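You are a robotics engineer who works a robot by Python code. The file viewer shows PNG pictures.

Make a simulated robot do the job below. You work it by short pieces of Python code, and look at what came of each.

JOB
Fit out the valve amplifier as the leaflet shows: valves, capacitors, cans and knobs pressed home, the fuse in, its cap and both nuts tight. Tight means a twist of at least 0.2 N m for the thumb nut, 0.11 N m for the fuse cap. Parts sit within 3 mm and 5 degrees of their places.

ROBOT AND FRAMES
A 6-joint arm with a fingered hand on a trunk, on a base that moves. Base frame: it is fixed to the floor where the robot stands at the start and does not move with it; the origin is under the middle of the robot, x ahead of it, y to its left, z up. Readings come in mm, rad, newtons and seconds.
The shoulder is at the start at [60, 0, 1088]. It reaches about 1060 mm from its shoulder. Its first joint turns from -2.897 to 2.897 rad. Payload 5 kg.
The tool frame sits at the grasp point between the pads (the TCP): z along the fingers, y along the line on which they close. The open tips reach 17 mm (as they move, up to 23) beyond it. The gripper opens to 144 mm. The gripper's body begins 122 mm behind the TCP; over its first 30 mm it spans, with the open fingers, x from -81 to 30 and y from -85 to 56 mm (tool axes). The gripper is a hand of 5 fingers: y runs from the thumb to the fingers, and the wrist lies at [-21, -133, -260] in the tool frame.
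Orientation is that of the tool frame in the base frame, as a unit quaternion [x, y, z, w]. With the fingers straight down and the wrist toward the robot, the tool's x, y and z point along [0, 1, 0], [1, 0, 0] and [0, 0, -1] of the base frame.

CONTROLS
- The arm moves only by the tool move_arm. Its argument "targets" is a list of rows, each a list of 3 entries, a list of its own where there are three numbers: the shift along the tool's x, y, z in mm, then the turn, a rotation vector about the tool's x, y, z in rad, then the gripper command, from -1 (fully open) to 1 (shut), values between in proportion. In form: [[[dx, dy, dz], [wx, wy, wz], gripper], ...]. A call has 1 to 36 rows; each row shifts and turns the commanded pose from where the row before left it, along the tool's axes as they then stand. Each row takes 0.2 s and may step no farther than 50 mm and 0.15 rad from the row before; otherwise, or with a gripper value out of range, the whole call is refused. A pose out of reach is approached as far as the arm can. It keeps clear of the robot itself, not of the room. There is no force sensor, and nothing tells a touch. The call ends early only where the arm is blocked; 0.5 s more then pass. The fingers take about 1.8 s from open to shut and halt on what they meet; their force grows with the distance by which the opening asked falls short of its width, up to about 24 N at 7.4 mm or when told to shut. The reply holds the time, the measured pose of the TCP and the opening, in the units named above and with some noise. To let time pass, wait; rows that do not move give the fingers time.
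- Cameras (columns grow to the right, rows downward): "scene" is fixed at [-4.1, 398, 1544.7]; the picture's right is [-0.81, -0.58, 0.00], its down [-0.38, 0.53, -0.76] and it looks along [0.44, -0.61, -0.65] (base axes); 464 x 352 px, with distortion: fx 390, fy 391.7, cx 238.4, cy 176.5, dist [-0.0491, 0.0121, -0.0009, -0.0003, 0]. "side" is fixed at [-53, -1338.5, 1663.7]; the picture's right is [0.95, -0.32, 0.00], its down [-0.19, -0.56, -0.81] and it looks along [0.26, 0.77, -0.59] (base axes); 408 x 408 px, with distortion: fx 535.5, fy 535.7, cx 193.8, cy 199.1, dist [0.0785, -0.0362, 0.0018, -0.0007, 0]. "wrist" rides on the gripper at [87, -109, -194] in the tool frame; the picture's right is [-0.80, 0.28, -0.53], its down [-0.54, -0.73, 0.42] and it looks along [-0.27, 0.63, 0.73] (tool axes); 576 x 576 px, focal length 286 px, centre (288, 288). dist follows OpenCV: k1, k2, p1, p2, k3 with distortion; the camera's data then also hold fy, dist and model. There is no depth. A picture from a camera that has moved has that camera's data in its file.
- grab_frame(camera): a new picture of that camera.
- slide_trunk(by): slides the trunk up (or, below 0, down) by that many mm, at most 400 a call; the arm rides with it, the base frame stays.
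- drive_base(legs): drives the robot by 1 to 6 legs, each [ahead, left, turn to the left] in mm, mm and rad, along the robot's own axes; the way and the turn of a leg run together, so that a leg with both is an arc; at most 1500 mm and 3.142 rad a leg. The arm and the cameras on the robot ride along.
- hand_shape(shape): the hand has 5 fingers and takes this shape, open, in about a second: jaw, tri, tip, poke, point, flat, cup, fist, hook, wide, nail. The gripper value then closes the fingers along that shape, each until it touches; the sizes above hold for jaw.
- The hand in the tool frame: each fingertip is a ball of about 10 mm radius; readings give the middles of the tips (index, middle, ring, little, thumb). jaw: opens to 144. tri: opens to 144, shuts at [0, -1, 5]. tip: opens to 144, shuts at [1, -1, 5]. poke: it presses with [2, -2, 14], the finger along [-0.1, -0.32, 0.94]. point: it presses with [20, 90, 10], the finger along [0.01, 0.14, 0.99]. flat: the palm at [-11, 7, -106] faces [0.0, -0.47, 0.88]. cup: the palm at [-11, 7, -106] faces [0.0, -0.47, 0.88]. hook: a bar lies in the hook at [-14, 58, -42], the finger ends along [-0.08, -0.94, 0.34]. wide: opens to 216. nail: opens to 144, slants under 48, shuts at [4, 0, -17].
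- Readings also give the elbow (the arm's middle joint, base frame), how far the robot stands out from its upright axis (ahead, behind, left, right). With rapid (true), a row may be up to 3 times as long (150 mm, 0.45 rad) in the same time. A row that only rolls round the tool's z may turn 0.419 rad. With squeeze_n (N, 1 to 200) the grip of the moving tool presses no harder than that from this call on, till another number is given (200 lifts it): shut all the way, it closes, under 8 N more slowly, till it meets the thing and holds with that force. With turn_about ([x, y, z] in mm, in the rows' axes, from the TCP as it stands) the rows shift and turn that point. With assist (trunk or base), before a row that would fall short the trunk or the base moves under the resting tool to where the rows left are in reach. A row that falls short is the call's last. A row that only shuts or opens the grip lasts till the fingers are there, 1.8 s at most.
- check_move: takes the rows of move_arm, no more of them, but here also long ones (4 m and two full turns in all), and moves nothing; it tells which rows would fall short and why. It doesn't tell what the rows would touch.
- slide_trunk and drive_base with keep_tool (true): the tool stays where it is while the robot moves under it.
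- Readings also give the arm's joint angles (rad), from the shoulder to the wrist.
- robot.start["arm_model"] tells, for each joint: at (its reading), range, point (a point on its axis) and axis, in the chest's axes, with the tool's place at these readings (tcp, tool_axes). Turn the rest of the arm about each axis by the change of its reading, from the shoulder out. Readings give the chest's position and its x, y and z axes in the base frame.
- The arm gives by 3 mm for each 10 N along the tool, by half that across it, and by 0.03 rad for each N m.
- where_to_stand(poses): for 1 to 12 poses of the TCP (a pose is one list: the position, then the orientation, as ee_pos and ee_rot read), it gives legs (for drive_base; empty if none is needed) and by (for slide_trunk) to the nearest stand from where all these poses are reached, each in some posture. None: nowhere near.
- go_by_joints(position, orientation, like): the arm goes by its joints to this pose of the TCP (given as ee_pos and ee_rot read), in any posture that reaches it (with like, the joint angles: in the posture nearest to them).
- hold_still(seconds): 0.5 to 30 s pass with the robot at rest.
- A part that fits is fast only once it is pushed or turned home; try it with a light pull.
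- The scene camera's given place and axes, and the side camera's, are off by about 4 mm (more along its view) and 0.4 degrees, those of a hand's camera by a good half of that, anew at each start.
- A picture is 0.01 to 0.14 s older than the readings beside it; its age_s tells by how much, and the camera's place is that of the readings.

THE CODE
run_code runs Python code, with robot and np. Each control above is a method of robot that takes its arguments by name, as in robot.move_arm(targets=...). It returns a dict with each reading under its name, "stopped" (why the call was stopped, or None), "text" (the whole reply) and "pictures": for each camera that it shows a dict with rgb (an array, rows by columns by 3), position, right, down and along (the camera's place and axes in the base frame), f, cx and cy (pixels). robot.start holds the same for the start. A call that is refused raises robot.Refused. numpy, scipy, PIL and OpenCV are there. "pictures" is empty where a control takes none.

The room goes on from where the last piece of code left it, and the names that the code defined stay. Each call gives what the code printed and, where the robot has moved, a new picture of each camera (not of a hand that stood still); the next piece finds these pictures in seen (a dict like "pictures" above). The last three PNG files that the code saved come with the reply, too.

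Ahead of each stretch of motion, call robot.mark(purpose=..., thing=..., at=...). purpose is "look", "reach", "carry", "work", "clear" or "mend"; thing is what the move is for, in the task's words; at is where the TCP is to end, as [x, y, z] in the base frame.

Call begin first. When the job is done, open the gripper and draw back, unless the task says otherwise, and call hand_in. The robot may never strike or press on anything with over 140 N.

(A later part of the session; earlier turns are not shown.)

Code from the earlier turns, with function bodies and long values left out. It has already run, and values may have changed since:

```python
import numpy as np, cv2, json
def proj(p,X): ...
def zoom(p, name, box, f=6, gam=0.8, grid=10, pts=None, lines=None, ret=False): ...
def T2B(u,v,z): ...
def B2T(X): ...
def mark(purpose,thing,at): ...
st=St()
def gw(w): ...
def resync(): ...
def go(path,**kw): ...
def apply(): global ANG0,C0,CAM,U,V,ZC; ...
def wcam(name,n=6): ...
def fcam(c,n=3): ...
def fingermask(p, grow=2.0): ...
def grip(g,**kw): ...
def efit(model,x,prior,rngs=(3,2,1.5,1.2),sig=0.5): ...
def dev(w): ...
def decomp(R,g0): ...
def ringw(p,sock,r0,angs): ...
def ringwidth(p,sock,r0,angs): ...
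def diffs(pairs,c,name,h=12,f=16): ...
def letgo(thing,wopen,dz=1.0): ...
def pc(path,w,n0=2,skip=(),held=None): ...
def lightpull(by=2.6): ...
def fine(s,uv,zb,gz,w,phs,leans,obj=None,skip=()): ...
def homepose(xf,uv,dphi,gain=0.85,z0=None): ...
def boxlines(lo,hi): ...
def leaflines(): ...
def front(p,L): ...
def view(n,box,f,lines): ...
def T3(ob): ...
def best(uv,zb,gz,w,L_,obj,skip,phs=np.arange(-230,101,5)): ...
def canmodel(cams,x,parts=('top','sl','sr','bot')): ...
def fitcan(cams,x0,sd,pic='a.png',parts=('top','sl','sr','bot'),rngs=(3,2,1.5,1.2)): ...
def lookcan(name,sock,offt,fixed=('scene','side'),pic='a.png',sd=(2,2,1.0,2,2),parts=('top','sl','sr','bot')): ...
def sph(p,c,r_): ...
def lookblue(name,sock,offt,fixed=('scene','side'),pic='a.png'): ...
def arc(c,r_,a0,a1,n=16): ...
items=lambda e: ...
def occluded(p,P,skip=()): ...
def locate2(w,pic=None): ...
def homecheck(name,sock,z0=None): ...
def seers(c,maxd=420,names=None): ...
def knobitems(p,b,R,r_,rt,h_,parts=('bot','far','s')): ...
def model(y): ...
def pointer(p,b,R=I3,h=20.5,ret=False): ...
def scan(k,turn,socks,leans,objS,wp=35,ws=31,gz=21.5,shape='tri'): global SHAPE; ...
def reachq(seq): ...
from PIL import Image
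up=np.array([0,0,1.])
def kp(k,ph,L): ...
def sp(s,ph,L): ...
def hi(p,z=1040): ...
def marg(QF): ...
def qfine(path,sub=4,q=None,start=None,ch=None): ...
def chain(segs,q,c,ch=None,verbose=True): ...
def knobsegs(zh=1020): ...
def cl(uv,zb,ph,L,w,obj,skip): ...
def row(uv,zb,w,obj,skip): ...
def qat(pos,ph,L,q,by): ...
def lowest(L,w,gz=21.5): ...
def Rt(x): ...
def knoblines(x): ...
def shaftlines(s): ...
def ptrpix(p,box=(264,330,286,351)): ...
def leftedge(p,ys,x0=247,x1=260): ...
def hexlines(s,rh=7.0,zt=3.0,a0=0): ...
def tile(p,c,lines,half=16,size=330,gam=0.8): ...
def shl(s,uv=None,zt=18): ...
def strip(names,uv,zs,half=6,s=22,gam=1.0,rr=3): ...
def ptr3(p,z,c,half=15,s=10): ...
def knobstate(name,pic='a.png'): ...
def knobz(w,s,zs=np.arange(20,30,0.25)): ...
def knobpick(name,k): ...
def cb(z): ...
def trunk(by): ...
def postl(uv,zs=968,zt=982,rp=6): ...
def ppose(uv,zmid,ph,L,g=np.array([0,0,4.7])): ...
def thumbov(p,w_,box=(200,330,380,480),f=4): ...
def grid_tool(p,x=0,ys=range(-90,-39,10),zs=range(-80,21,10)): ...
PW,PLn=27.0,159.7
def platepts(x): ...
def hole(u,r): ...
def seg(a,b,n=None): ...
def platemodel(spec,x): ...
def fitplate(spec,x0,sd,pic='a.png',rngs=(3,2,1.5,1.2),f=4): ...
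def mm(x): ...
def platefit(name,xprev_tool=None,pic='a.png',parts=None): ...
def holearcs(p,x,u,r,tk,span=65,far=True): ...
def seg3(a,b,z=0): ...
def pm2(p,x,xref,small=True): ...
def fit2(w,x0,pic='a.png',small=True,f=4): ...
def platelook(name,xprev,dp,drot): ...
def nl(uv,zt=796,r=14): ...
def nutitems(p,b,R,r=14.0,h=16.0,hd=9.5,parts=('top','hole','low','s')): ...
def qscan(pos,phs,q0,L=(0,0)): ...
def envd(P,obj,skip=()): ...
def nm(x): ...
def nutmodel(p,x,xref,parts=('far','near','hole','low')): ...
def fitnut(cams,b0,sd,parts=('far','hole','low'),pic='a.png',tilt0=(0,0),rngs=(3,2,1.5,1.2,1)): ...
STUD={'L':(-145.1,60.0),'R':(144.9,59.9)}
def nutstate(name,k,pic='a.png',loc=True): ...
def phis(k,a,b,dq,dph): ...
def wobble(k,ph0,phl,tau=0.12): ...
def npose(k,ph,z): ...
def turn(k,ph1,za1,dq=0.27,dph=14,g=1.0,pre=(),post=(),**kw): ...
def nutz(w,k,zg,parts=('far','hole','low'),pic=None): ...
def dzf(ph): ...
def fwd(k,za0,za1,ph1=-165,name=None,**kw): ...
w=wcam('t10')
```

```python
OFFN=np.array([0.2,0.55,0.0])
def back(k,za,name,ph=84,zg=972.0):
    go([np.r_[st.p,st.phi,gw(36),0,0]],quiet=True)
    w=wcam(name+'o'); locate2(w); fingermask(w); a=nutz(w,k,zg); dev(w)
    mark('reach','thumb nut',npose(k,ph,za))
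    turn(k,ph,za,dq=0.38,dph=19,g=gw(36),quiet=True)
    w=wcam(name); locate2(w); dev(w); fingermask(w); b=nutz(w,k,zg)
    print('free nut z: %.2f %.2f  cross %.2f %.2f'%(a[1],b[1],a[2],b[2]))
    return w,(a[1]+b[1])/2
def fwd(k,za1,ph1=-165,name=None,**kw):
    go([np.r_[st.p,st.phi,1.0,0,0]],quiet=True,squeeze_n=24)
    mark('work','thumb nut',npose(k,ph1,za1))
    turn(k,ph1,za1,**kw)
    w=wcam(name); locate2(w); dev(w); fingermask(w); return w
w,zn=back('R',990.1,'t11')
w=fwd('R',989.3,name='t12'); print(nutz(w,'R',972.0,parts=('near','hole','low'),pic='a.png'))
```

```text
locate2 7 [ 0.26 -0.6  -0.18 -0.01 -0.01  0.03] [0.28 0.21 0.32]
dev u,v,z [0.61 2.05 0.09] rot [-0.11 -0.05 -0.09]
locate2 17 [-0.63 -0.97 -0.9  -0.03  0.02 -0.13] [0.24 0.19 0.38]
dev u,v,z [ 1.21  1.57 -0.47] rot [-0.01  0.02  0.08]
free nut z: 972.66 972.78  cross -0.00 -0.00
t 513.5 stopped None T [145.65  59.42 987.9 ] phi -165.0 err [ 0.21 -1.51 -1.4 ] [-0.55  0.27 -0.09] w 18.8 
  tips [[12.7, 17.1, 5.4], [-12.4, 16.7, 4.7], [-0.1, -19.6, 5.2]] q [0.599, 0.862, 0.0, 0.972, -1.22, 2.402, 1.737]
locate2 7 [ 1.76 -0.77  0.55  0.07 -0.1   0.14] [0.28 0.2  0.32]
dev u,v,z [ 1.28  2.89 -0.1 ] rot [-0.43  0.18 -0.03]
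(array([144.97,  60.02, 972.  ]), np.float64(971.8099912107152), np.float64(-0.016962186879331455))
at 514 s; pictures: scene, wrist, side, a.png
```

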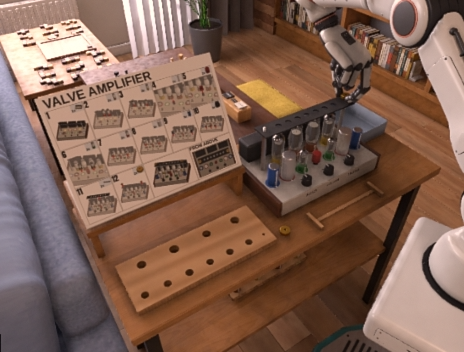

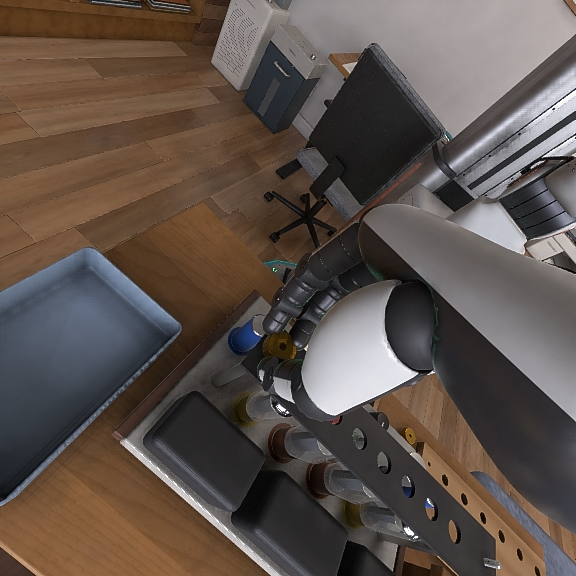

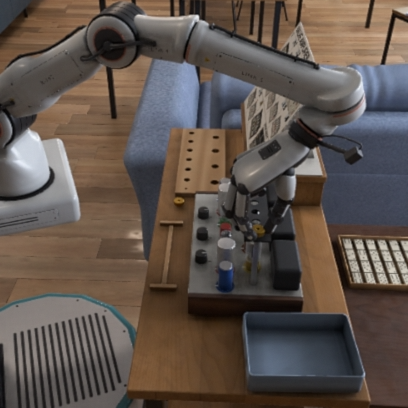

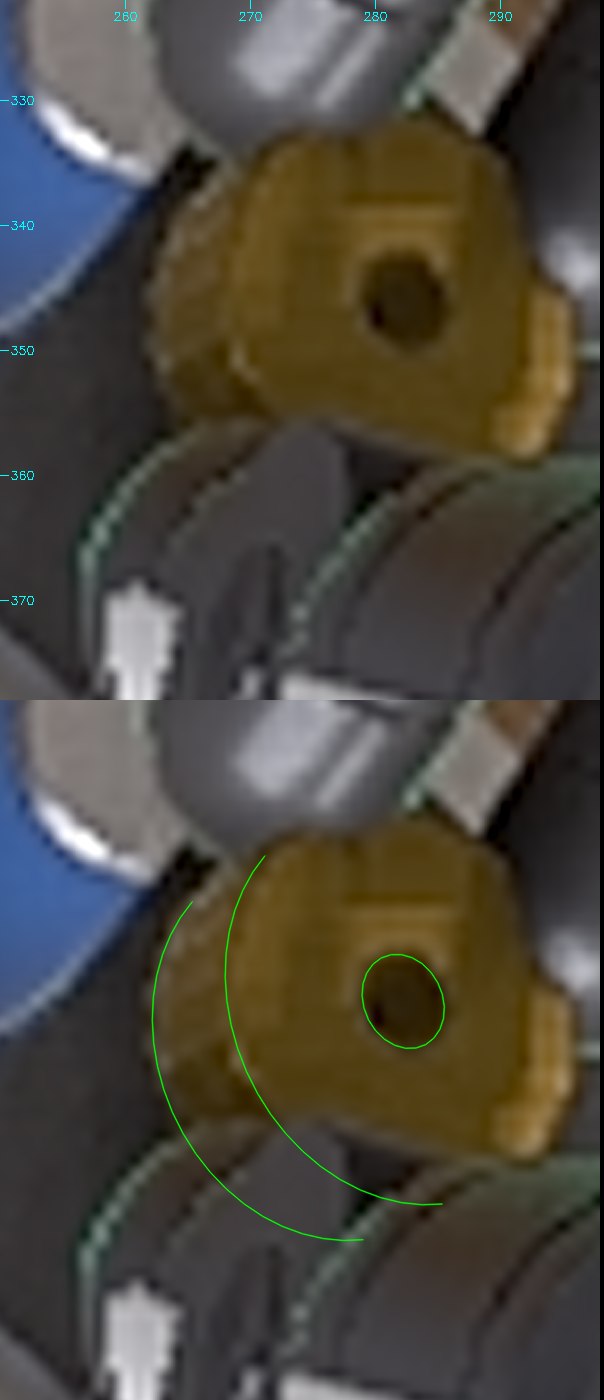

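```python
w,zn=back('R',989.3,'t13')
w=fwd('R',988.8,name='t14'); print(nutz(w,'R',971.0,parts=('near','hole','low'),pic='a.png'))
```

```text
locate2 7 [ 0.25 -1.38 -0.19 -0.02 -0.01  0.01] [0.28 0.21 0.32]
dev u,v,z [ 0.81  1.82 -0.05] rot [ 0.11  0.09 -0.  ]
locate2 17 [-0.17  0.03 -0.75 -0.01  0.01 -0.04] [0.24 0.19 0.38]
dev u,v,z [ 1.17  1.38 -0.85] rot [-0.02  0.11  0.09]
free nut z: 972.05 972.32  cross 0.03 0.13
t 526.9 stopped None T [144.3   59.86 989.4 ] phi -165.0 err [ 1.11 -0.41  0.6 ] [ 0.02  0.32 -0.26] w 16.1 
  tips [[11.7, 17.5, 4.7], [-11.6, 16.2, 4.9], [0.1, -21.0, 4.2]] q [0.599, 0.864, 0.0, 0.97, -1.222, 2.41, 1.728]
locate2 7 [ 0.03 -0.77 -0.2  -0.03 -0.01 -0.09] [0.28 0.2  0.32]
dev u,v,z [-0.01  1.8   0.1 ] rot [-0.03  0.28 -0.37]
(array([144.77,  59.78, 971.  ]), np.float64(971.2263930329781), np.float64(0.07791309383993807))
at 527 s; pictures: scene, wrist, side, a.png
```

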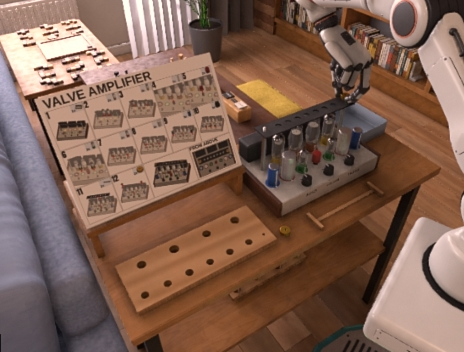

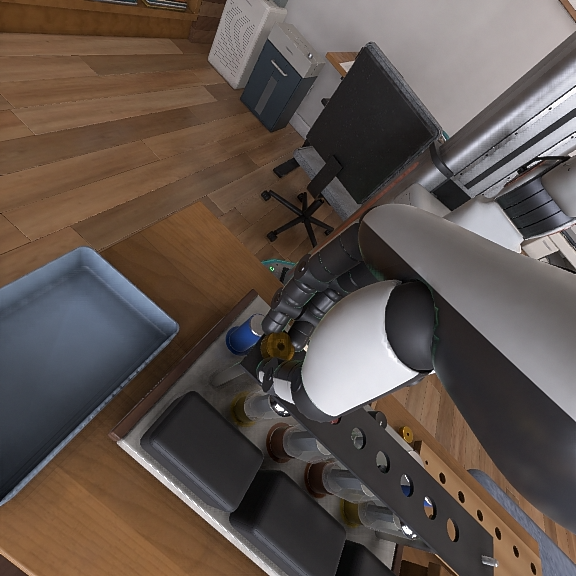

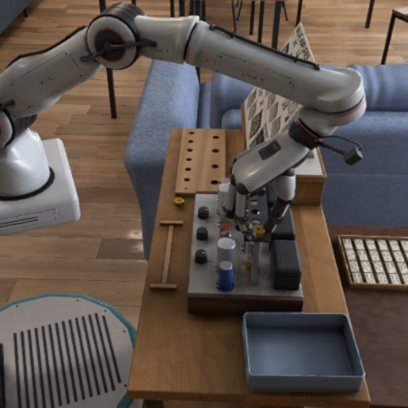

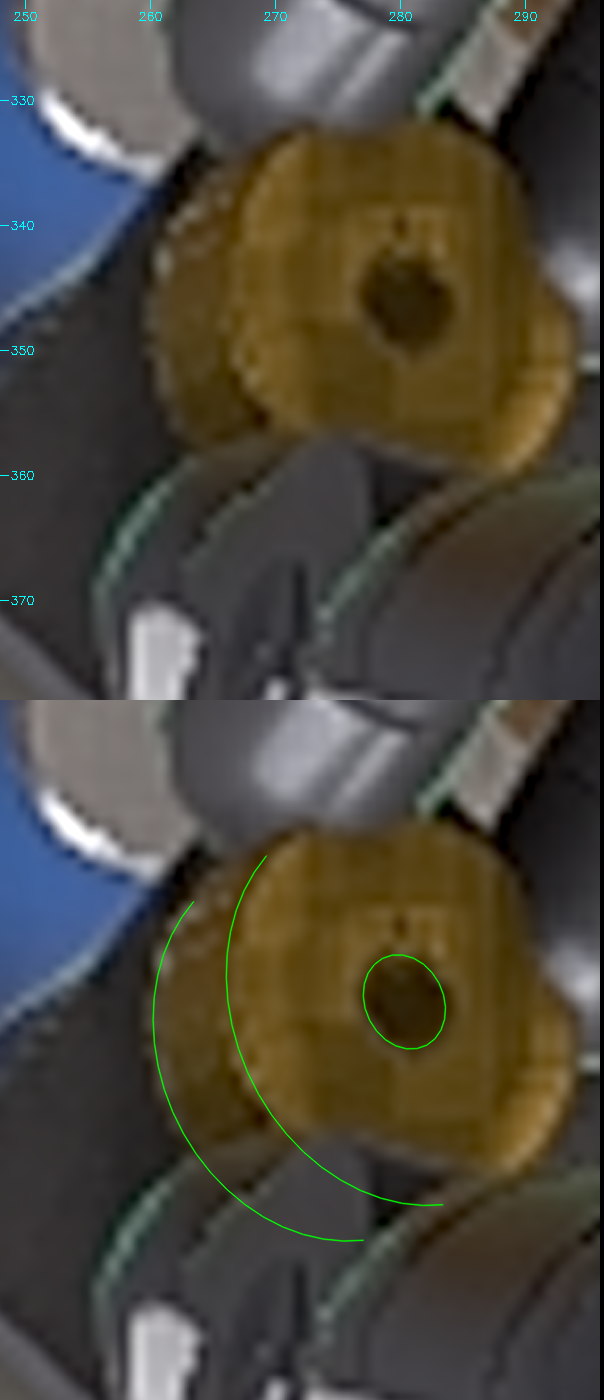

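```python
w,zn=back('R',988.9,'t15')
w=fwd('R',988.5,name='t16'); print(nutz(w,'R',971.0,parts=('near','hole','low'),pic='a.png'))
```

```text
locate2 7 [-0.34 -0.54  0.41  0.01  0.   -0.03] [0.28 0.21 0.32]
dev u,v,z [1.28 1.1  1.18] rot [0.18 0.08 0.12]
locate2 17 [ 0.37 -0.84 -0.1  -0.01 -0.02 -0.03] [0.24 0.19 0.39]
dev u,v,z [1.71 1.09 0.68] rot [-0.03  0.05  0.29]
free nut z: 971.47 972.00  cross 0.14 0.28
t 539.3 stopped None T [145.73  59.77 988.  ] phi -165.0 err [ 0.51 -1.71 -0.5 ] [-0.65  0.04 -0.09] w 15.5 
  tips [[12.3, 15.7, 4.6], [-11.4, 17.4, 4.8], [-2.2, -21.4, 3.7]] q [0.599, 0.853, 0.0, 0.984, -1.21, 2.384, 1.749]
locate2 7 [-0.21 -0.67  0.46  0.02 -0.   -0.  ] [0.27 0.21 0.32]
dev u,v,z [1.55 1.9  0.54] rot [-0.6   0.06 -0.1 ]
(array([145.05,  60.16, 971.  ]), np.float64(970.5709684466926), np.float64(-0.04342593752555672))
at 539 s; pictures: scene, wrist, side, a.png
```

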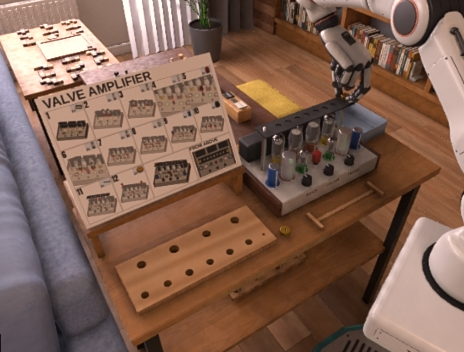

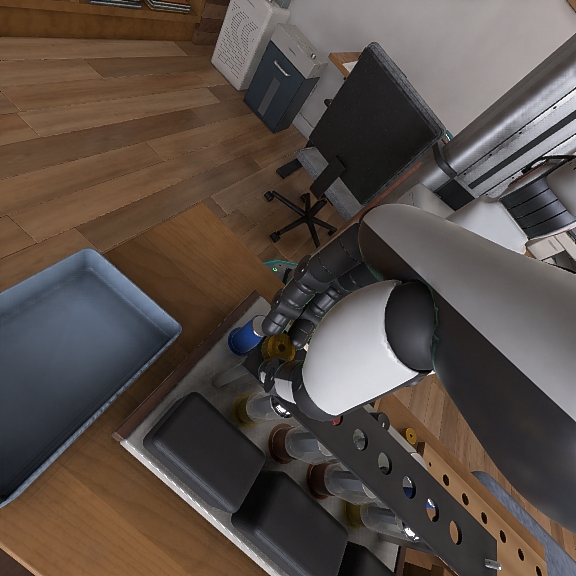

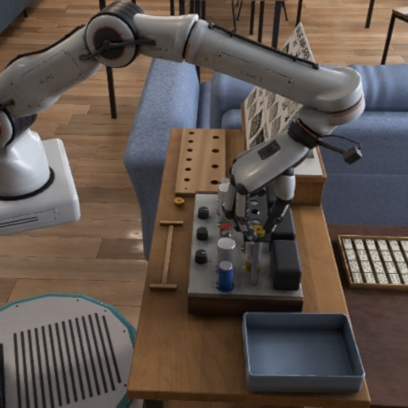

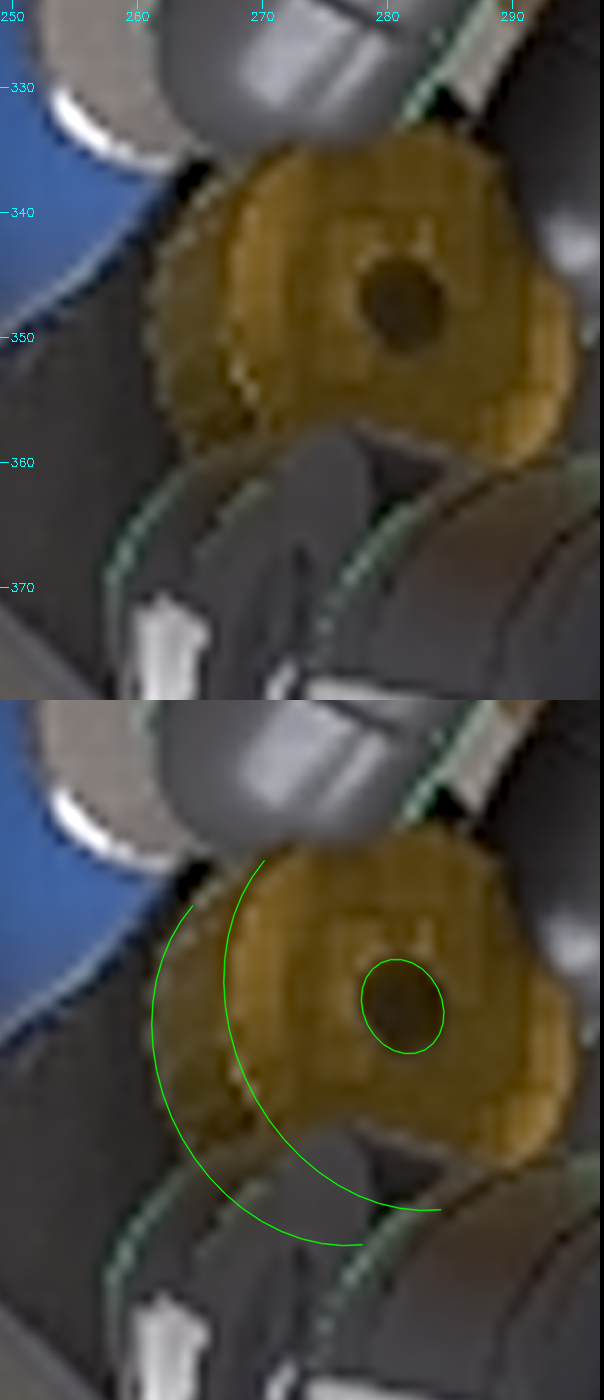

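```python
w,zn=back('R',988.3,'t17',zg=971)
w=fwd('R',988.0,name='t18'); print(nutz(w,'R',971.0,parts=('near','hole','low'),pic='a.png'))
```

```text
locate2 7 [ 0.47 -0.95 -0.38 -0.04 -0.   -0.07] [0.28 0.2  0.32]
dev u,v,z [2.14 1.2  0.75] rot [-0.24 -0.06  0.2 ]
locate2 17 [-0.38 -0.99 -0.66 -0.    0.02 -0.01] [0.24 0.19 0.38]
dev u,v,z [ 2.18  0.68 -0.86] rot [ 0.12 -0.13 -0.32]
free nut z: 970.82 970.93  cross 0.05 -0.05
t 552.3 stopped None T [145.45  59.66 987.3 ] phi -165.0 err [ 0.51 -1.41 -0.7 ] [-0.32  0.02  0.07] w 17.8 
  tips [[11.9, 16.8, 3.9], [-13.3, 16.8, 4.8], [-2.1, -19.8, 3.9]] q [0.6, 0.857, 0.0, 0.981, -1.206, 2.386, 1.742]
locate2 7 [ 0.1  -0.81 -0.14  0.03 -0.03  0.05] [0.27 0.2  0.32]
dev u,v,z [ 1.23  2.16 -0.34] rot [-0.26 -0.02  0.08]
(array([144.96,  60.5 , 971.  ]), np.float64(970.1874410741251), np.float64(0.1696838223669063))
at 552 s; pictures: scene, wrist, side, a.png
```

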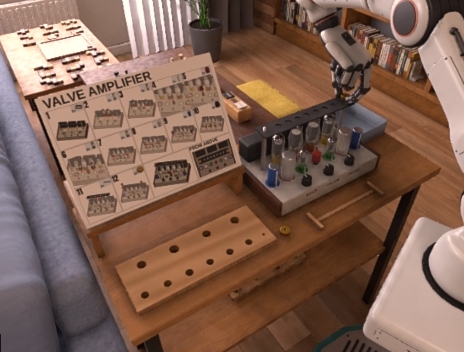

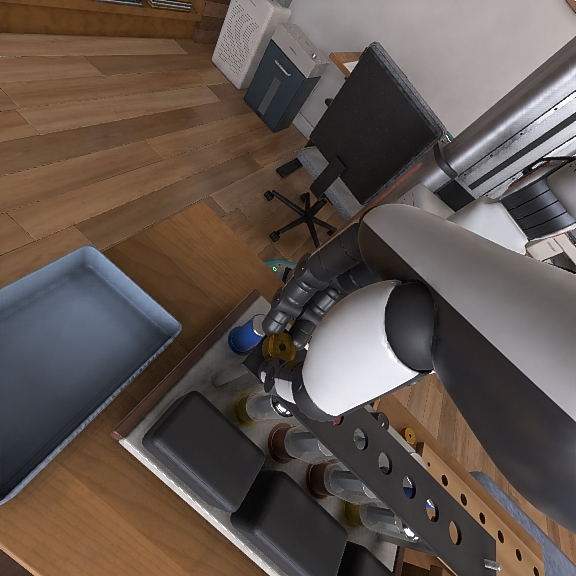

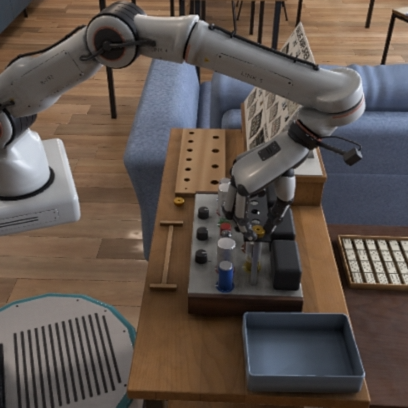

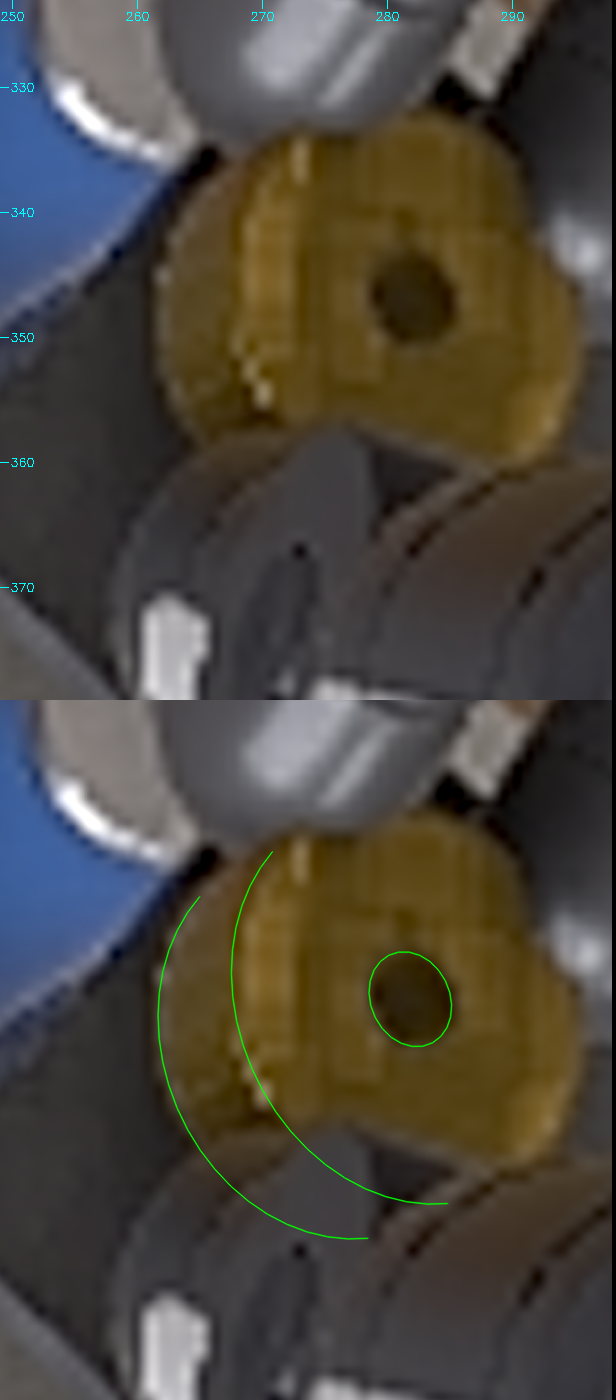

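```python
pb=st.p.copy(); resync(); print('drift',B2T(st.p)-B2T(pb), st.phi)
```

```text
cmd [146.18  58.17 987.86] -164.9816940023572 1.2540149648457373
drift [ 1.86 -0.51 -0.14] -164.9816940023572
at 552 s; pictures: scene, wrist, side
```

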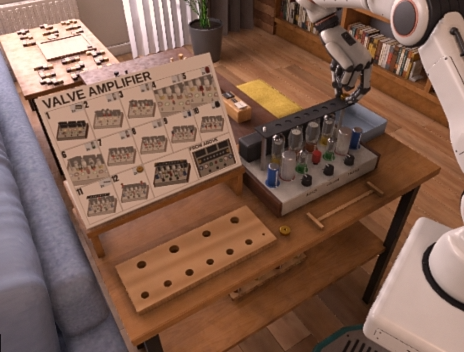

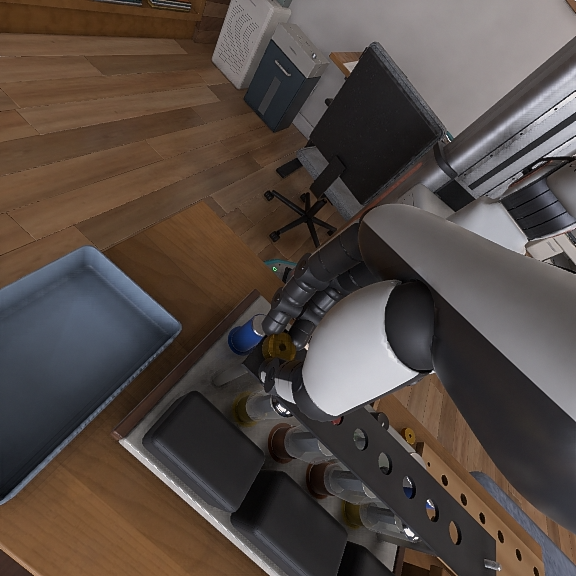

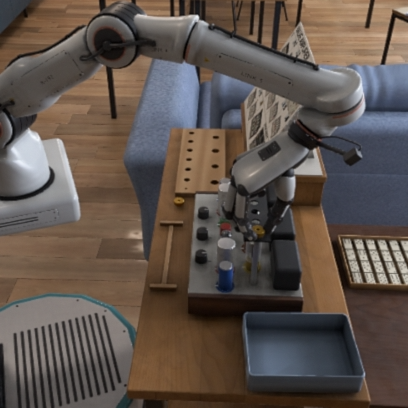

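```python
DEVM=np.array([0.25,1.55])
w,zn=back('R',987.9,'t19',zg=970.5)
w=fwd('R',987.7,name='t20'); print(nutz(w,'R',970.5,parts=('near','hole','low'),pic='a.png'))
```

```text
locate2 7 [ 0.36 -1.24 -0.25 -0.03 -0.01 -0.09] [0.28 0.2  0.32]
dev u,v,z [ 0.14  1.11 -0.04] rot [0.12 0.04 0.12]
locate2 17 [-0.1  -1.41 -0.2  -0.01 -0.01 -0.02] [0.24 0.19 0.38]
dev u,v,z [ 0.63  1.76 -0.1 ] rot [-0.13 -0.13 -0.02]
free nut z: 970.08 970.52  cross 0.03 0.20
t 564.7 stopped None T [140.31  59.92 988.3 ] phi -165.0 err [2.47 3.34 0.6 ] [-0.01 -0.16  0.15] w 16.7 
  tips [[11.7, 19.9, 6.9], [-13.7, 13.9, 4.1], [-1.4, -19.8, 3.5]] q [0.595, 0.852, 0.0, 0.991, -1.197, 2.379, 1.747]
locate2 7 [-0.28 -1.56 -0.47 -0.01 -0.01  0.01] [0.27 0.21 0.31]
dev u,v,z [-3.13  1.66 -0.39] rot [-0.04 -0.17  0.21]
(array([145.26,  60.63, 970.5 ]), np.float64(969.3367281143084), np.float64(-0.07286601621267555))
at 565 s; pictures: scene, wrist, side, a.png
```

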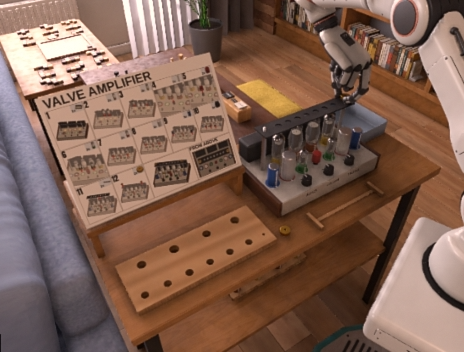

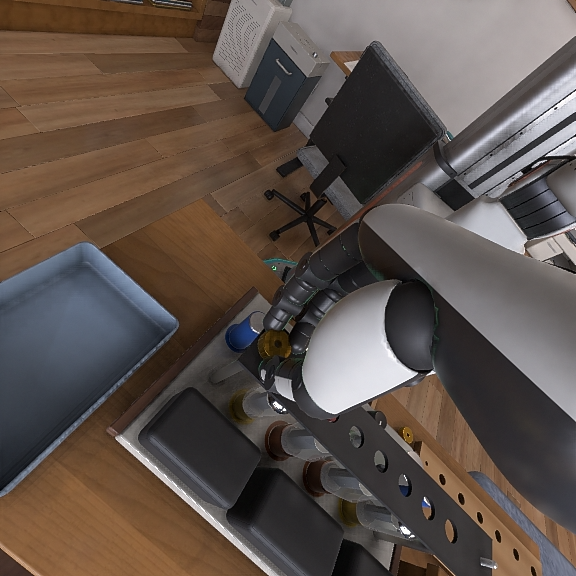

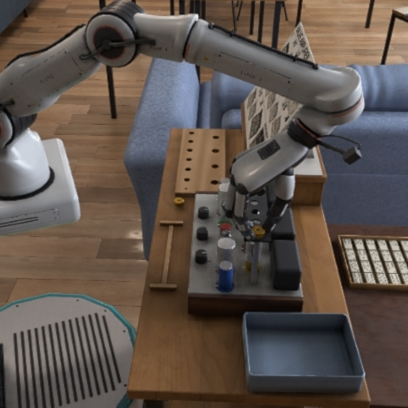

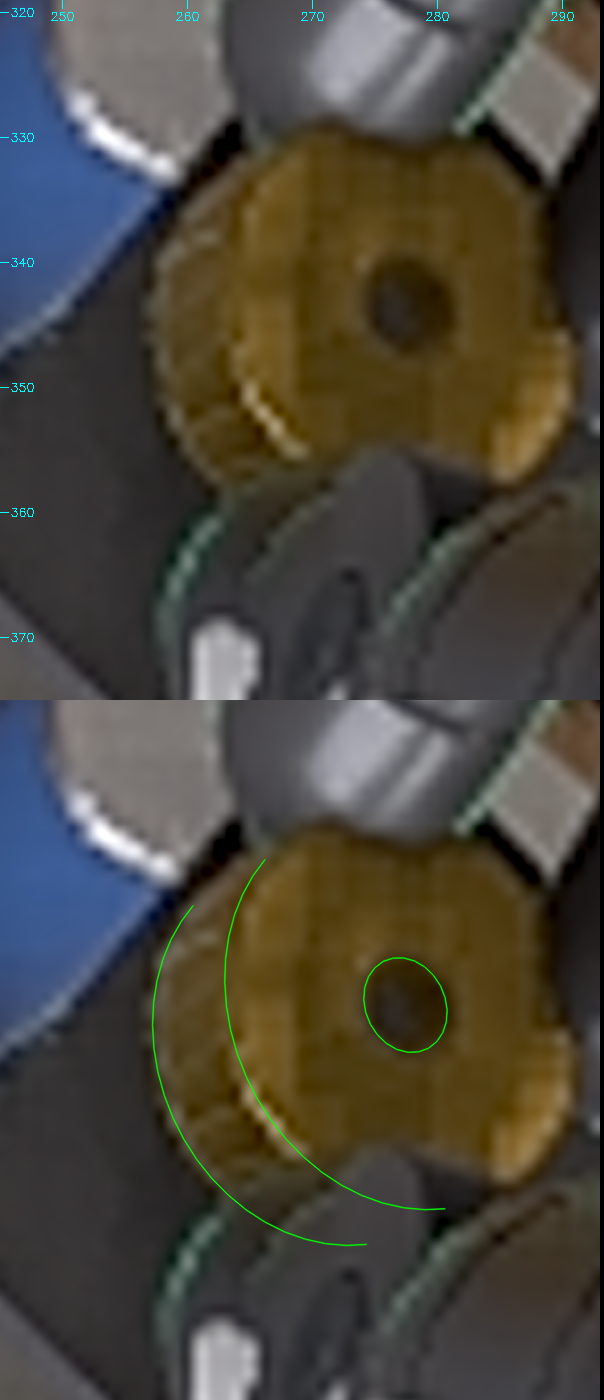

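```python
w,zn=back('R',987.5,'t21',ph=-75,zg=970)
resync()
w=fwd('R',987.4,ph1=-135,name='t22',dph=9); print(nutz(w,'R',970,parts=('near','hole','low'),pic='a.png'))
```

```text
locate2 7 [ 0.03 -0.71 -0.24 -0.01 -0.01  0.02] [0.27 0.2  0.32]
dev u,v,z [ 0.73  0.78 -0.1 ] rot [-0.02 -0.07  0.18]
locate2 3 [ 0.58 -0.44 -0.02 -0.01 -0.02 -0.01] [0.28 0.28 0.59]
dev u,v,z [-0.65  0.44  0.57] rot [0.13 0.26 0.23]
free nut z: 969.21 968.86  cross 0.00 -0.18
cmd [144.96  57.53 986.45] -74.98946052336537 1.023340235215528
t 571.7 stopped None T [142.76  58.3  988.3 ] phi -135.0 err [0.21 1.37 1.2 ] [-0.19  0.13  0.31] w 16.6 
  tips [[12.4, 17.0, 4.7], [-13.4, 15.6, 4.6], [-4.9, -18.7, 3.1]] q [0.531, 0.672, 0.0, 1.295, -1.14, 1.927, 1.669]
locate2 5 [ 0.95 -1.03 -0.39 -0.03 -0.02 -0.08] [0.3  0.26 0.41]
dev u,v,z [-0.93  1.56  0.31] rot [-0.25  0.07  0.24]
(array([144.6 ,  60.77, 970.  ]), np.float64(968.7142039077618), np.float64(0.17029321240234202))
at 572 s; pictures: scene, wrist, side, a.png
```

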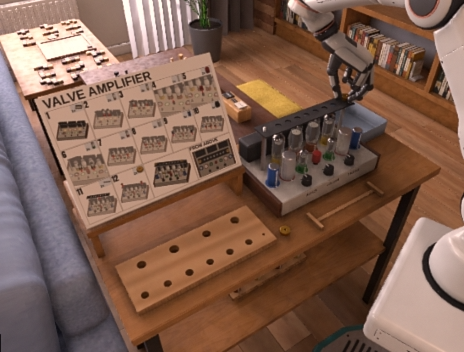

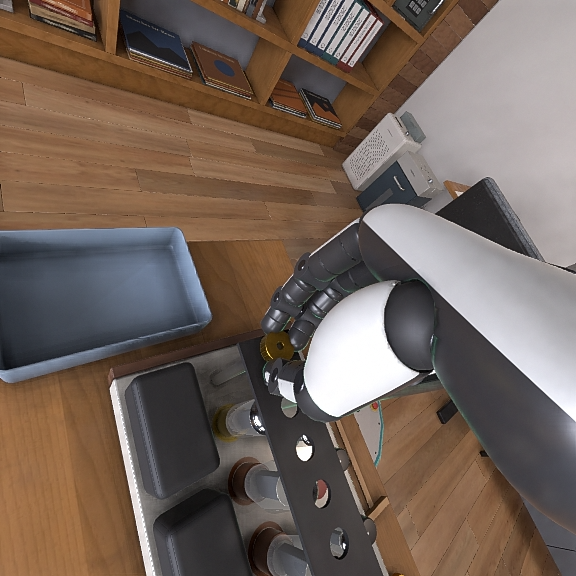

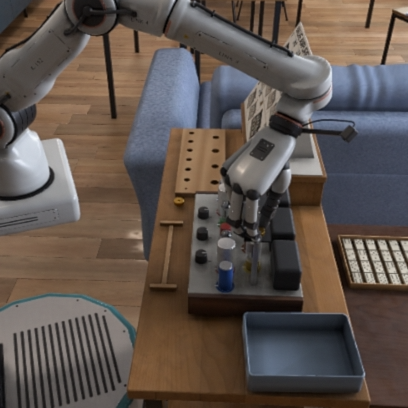

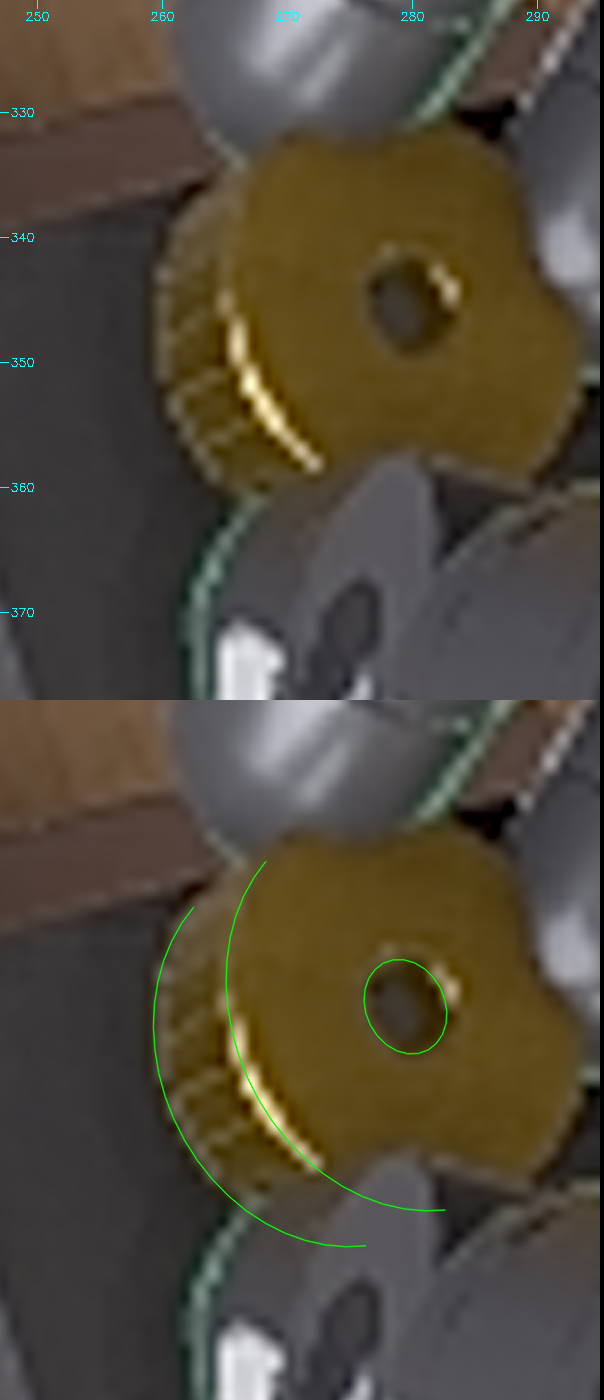

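```python
turn('R',-170,987.4,dph=7)
w=wcam('t23'); locate2(w); dev(w); fingermask(w); print(nutz(w,'R',969.5,parts=('near','hole','low')))
for n in ('t5','t6','t10','t12','t14','t16','t18','t20','t22'): print(n,round(nutz(CAM[n],'R',972,parts=('near','hole','low'))[1],2) if n not in('t5','t6') else round(nutz(CAM[n],'R',975,parts=('near','hole','low'))[1],2),end=' | ')
Image.fromarray(np.hstack([zoom(CAM[n],None,(248,322,302,380),f=16,gam=0.55,grid=0,ret=True) for n in ('t22','t23')])).save('a.png')
```

```text
t 573.5 stopped None T [140.22  58.49 987.2 ] phi -170.0 err [ 1.16  3.99 -0.24] [0.34 0.13 0.68] w 16.3 
  tips [[13.0, 17.3, 5.8], [-13.1, 11.9, 3.6], [-1.4, -20.1, 2.4]] q [0.609, 0.885, 0.0, 0.937, -1.223, 2.466, 1.742]
locate2 7 [ 1.   -1.66  0.06 -0.02 -0.05 -0.08] [0.27 0.2  0.31]
dev u,v,z [-3.44  1.33  0.12] rot [0.33 0.1  0.54]
(array([144.96,  60.45, 969.5 ]), np.float64(968.7564704555505), np.float64(0.1846594844490458))
t5 975.55 | t6 974.42 | t10 972.39 | t12 971.81 | t14 971.29 | t16 970.65 | t18 970.28 | t20 969.46 | t22 968.84 |
at 574 s; pictures: scene, wrist, side, a.png
```

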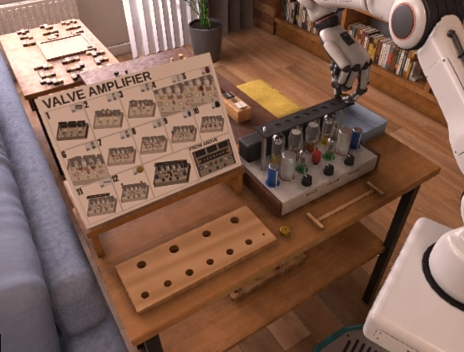

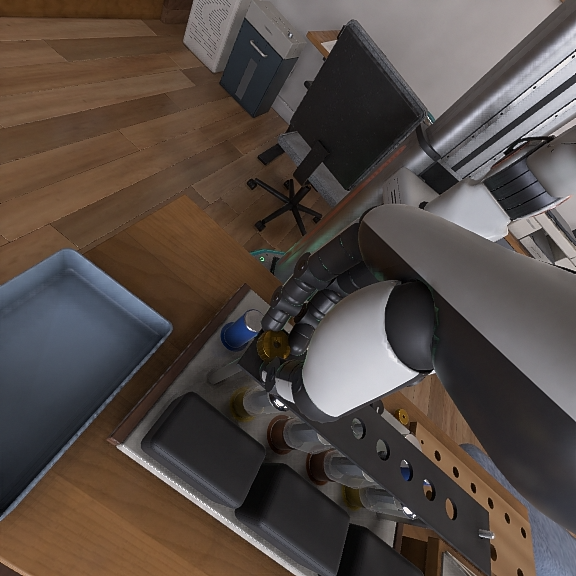

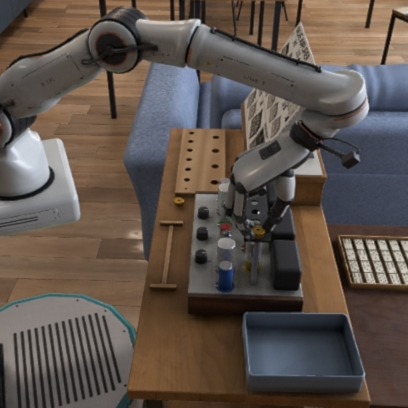

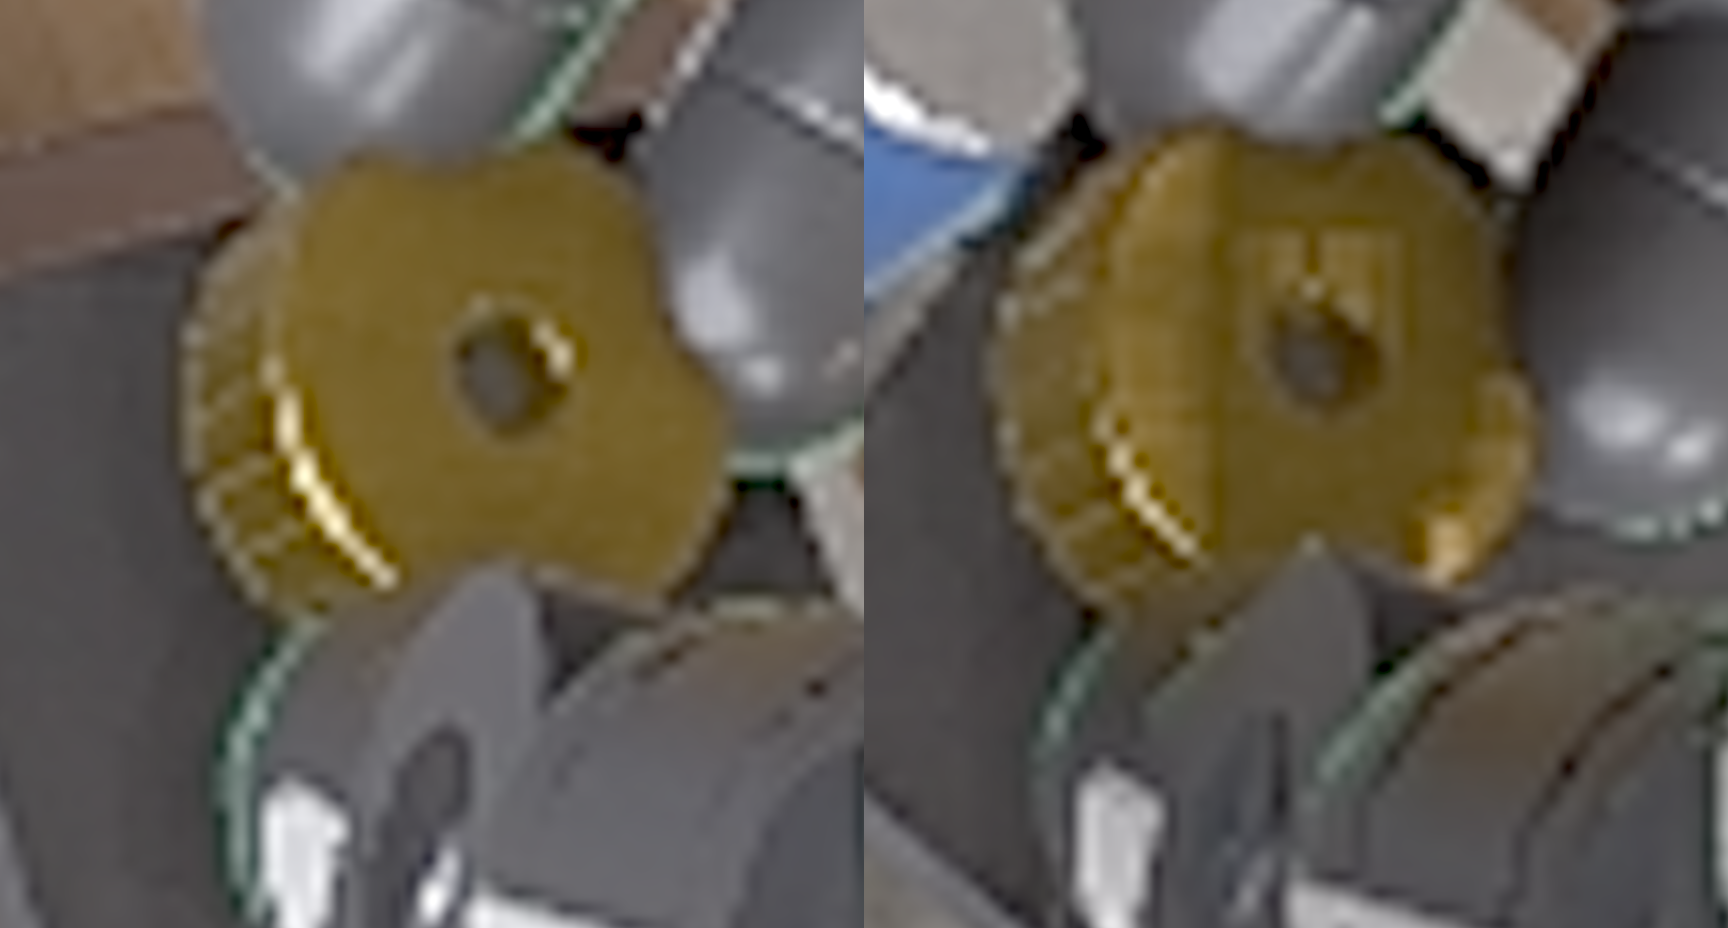

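```python
def pm3(x,x0):
    f=platepts(x[:6]); out=[]
    for n,us in [('t19',(-99,-66,-33,0,33)),('t17',(-99,-66,-33,0,33)),('t21o',(-99,-66,-33,0,33)),('t19o',(-99,-66,-33,0,33)),('t22',(0,33,66,99)),('p13',(0,33,66,99))]:
        p=CAM[n]
        for u in us: out+=[(p,f(a)) for a in holearcs(p,x0,u,8.73,3.1)]
    for n in ('t19','t17'): out+=[(CAM[n],f(seg3((60,-PW),(PLn-2,-PW),-3.1)))]
    for n in ('t21o','t19o'): out+=[(CAM[n],f(seg3((PLn,-PW+2),(PLn,PW-2)))),(CAM[n],f(seg3((110,PW),(PLn-2,PW),-3.1)))]
    return out
x0=np.r_[T2B(-0.3,60.1,970.7),0,0,0]; sd=np.array([1,1,2,1,1,1])
x_,s_,E=efit(lambda x:pm3(x,x0),x0,lambda x:(x-x0)/sd,rngs=(2,1.5,1.2,1)); print(B2T(x_[:3]),x_[3:],s_,B2T(platepts(x_)(np.array([[-145.,0],[145,0]]))))
# left nut, top face by its hole, well located views only
def nm2(x):
    b=T2B(x[0],x[1],x[2]); th=np.linspace(0,2*np.pi,25)
    return [(CAM[n],b+np.c_[x[3]*np.cos(th),x[3]*np.sin(th),np.zeros(25)]) for n in ('n3','n6','n9','k3','k4','k5','n0','t19','t17','t8','t21o','t19o','t7')]
x0=np.array([-204.3,-124.3,796.3,3.1]); x_,s_,E=efit(nm2,x0,lambda x:(x-x0)/np.array([2,2,2,0.5]),rngs=(2,1.5,1.2,1)); print('left nut top',x_,s_)
def nm3(x):
    b=T2B(x[0],x[1],x[2]); th=np.linspace(0,2*np.pi,25)
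    return [(CAM[n],b+np.c_[x[3]*np.cos(th),x[3]*np.sin(th),np.zeros(25)]) for n in ('t21o','t21')]
x0=np.array([144.9,59.9,986,3.1]); x_,s_,E=efit(nm3,x0,lambda x:(x-x0)/np.array([2,2,2,0.5]),rngs=(2,1.5,1.2,1)); print('right nut top',x_,s_)
Sx=fcam('scene',10); Dx=fcam('side',10)
ims=[]
for p in (Sx,Dx):
    c=proj(p,T2B(145,60,978))[0]; box=(int(c[0])-22,int(c[1])-22,int(c[0])+22,int(c[1])+22)
    ims.append(zoom(p,None,box,f=20,gam=0.6,grid=0,ret=True))
Image.fromarray(np.hstack(ims)).save('a.png')
```

```text
[ -0.71  59.91 970.14] [ 1.04  0.02 -0.19] [0.05 0.07 0.08 0.31 0.04 0.03] [[-145.71   60.39  970.2 ]
 [ 144.29   59.44  970.07]]
left nut top [-204.2  -124.31  796.44    3.14] [0.07 0.11 0.17 0.05]
right nut top [144.75  60.17 986.04   3.05] [0.14 0.16 0.26 0.09]
at 574 s; pictures: a.png
```

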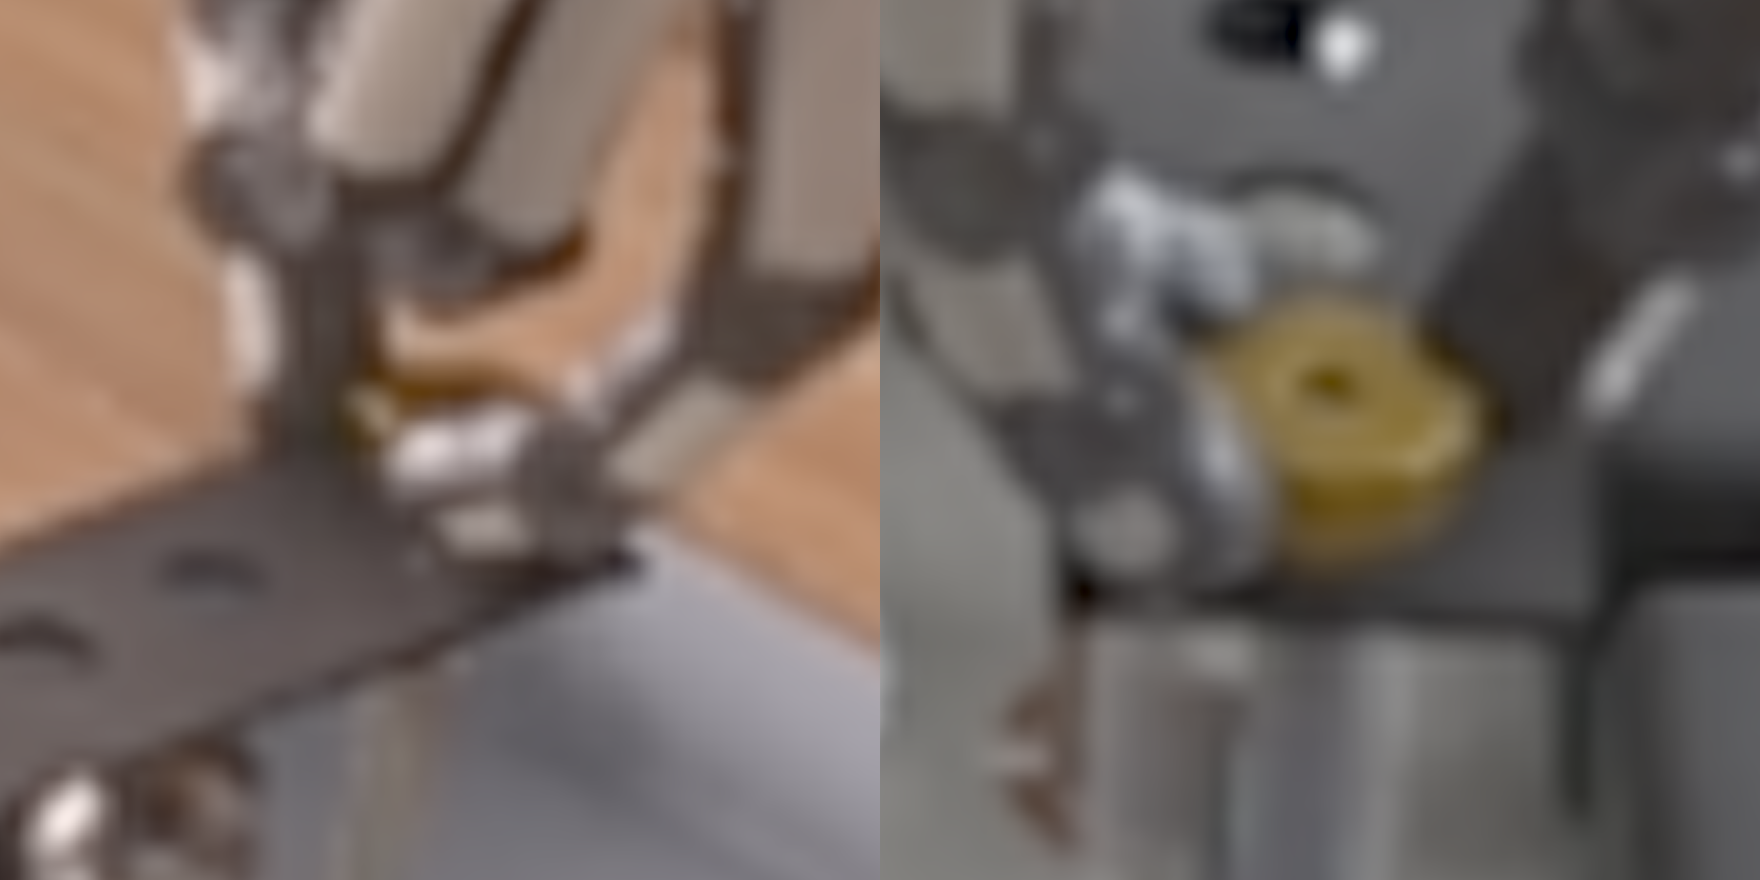

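```python
resync(); DEVM=np.array([0.35,1.35]); STUD['R']=(144.85,60.0)
w,zn=back('R',986.9,'t24',ph=88,zg=969.5)
resync()
go([np.r_[npose('R',st.phi,st.p[2]),st.phi,1.0,0,0]]*2,squeeze_n=24)
w=wcam('t25'); locate2(w); dev(w)
mark('work','thumb nut',npose('R',60,986.9))
turn('R',62,986.9,dph=6)
w=wcam('t26'); locate2(w); dev(w); fingermask(w); print(nutz(w,'R',969.5,parts=('near','hole','low')))
Image.fromarray(np.hstack([zoom(CAM[n],None,(250,322,300,380),f=13,gam=0.55,grid=0,ret=True) for n in ('t24','t25','t26')])).save('a.png')
```

```text
cmd [144.38  58.78 987.61] -169.98273871478386 1.2333432623986482
locate2 5 [ 0.75 -1.04  0.09  0.   -0.04 -0.04] [0.27 0.2  0.31]
dev u,v,z [ 0.25  0.8  -0.14] rot [0.27 0.01 0.06]
locate2 18 [-0.47 -0.22 -0.15  0.03  0.01 -0.08] [0.24 0.19 0.39]
dev u,v,z [0.83 0.49 0.16] rot [ 0.08 -0.14 -0.28]
free nut z: 969.41 968.93  cross -0.20 -0.38
cmd [145.17  58.92 987.4 ] 88.00650714013682 0.8685355705983966
t 583.4 stopped None T [144.76  57.57 987.7 ] phi 88.0 err [-1.07  0.73  0.3 ] [ 0.02  0.11 -0.21] w 17.7 
  tips [[11.3, 17.6, 4.9], [-12.4, 17.8, 5.1], [-0.6, -20.3, 4.4]] q [0.916, 0.761, 0.0, 1.148, -0.072, 1.929, -2.8]
locate2 18 [-0.02 -1.3  -0.52 -0.01 -0.   -0.1 ] [0.24 0.19 0.39]
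dev u,v,z [ 1.09  0.29 -0.28] rot [ 0.    0.11 -0.33]
t 585.1 stopped None T [145.49  56.78 986.8 ] phi 62.0 err [-1.81  0.26  0.02] [ 0.42 -0.19  0.3 ] w 16.9 
  tips [[13.2, 14.9, 4.4], [-12.9, 18.9, 4.9], [-4.9, -19.0, 4.5]] q [0.96, 0.599, 0.0, 1.417, 0.23, 1.529, -2.379]
locate2 20 [ 0.43 -0.03 -0.62  0.05 -0.03  0.01] [0.23 0.17 0.32]
dev u,v,z [ 0.14 -0.84 -0.39] rot [ 0.34 -0.14  0.29]
(array([145.39,  59.63, 969.5 ]), np.float64(968.7141841409797), np.float64(0.3383222136437805))
at 585 s; pictures: scene, wrist, side, a.png
```

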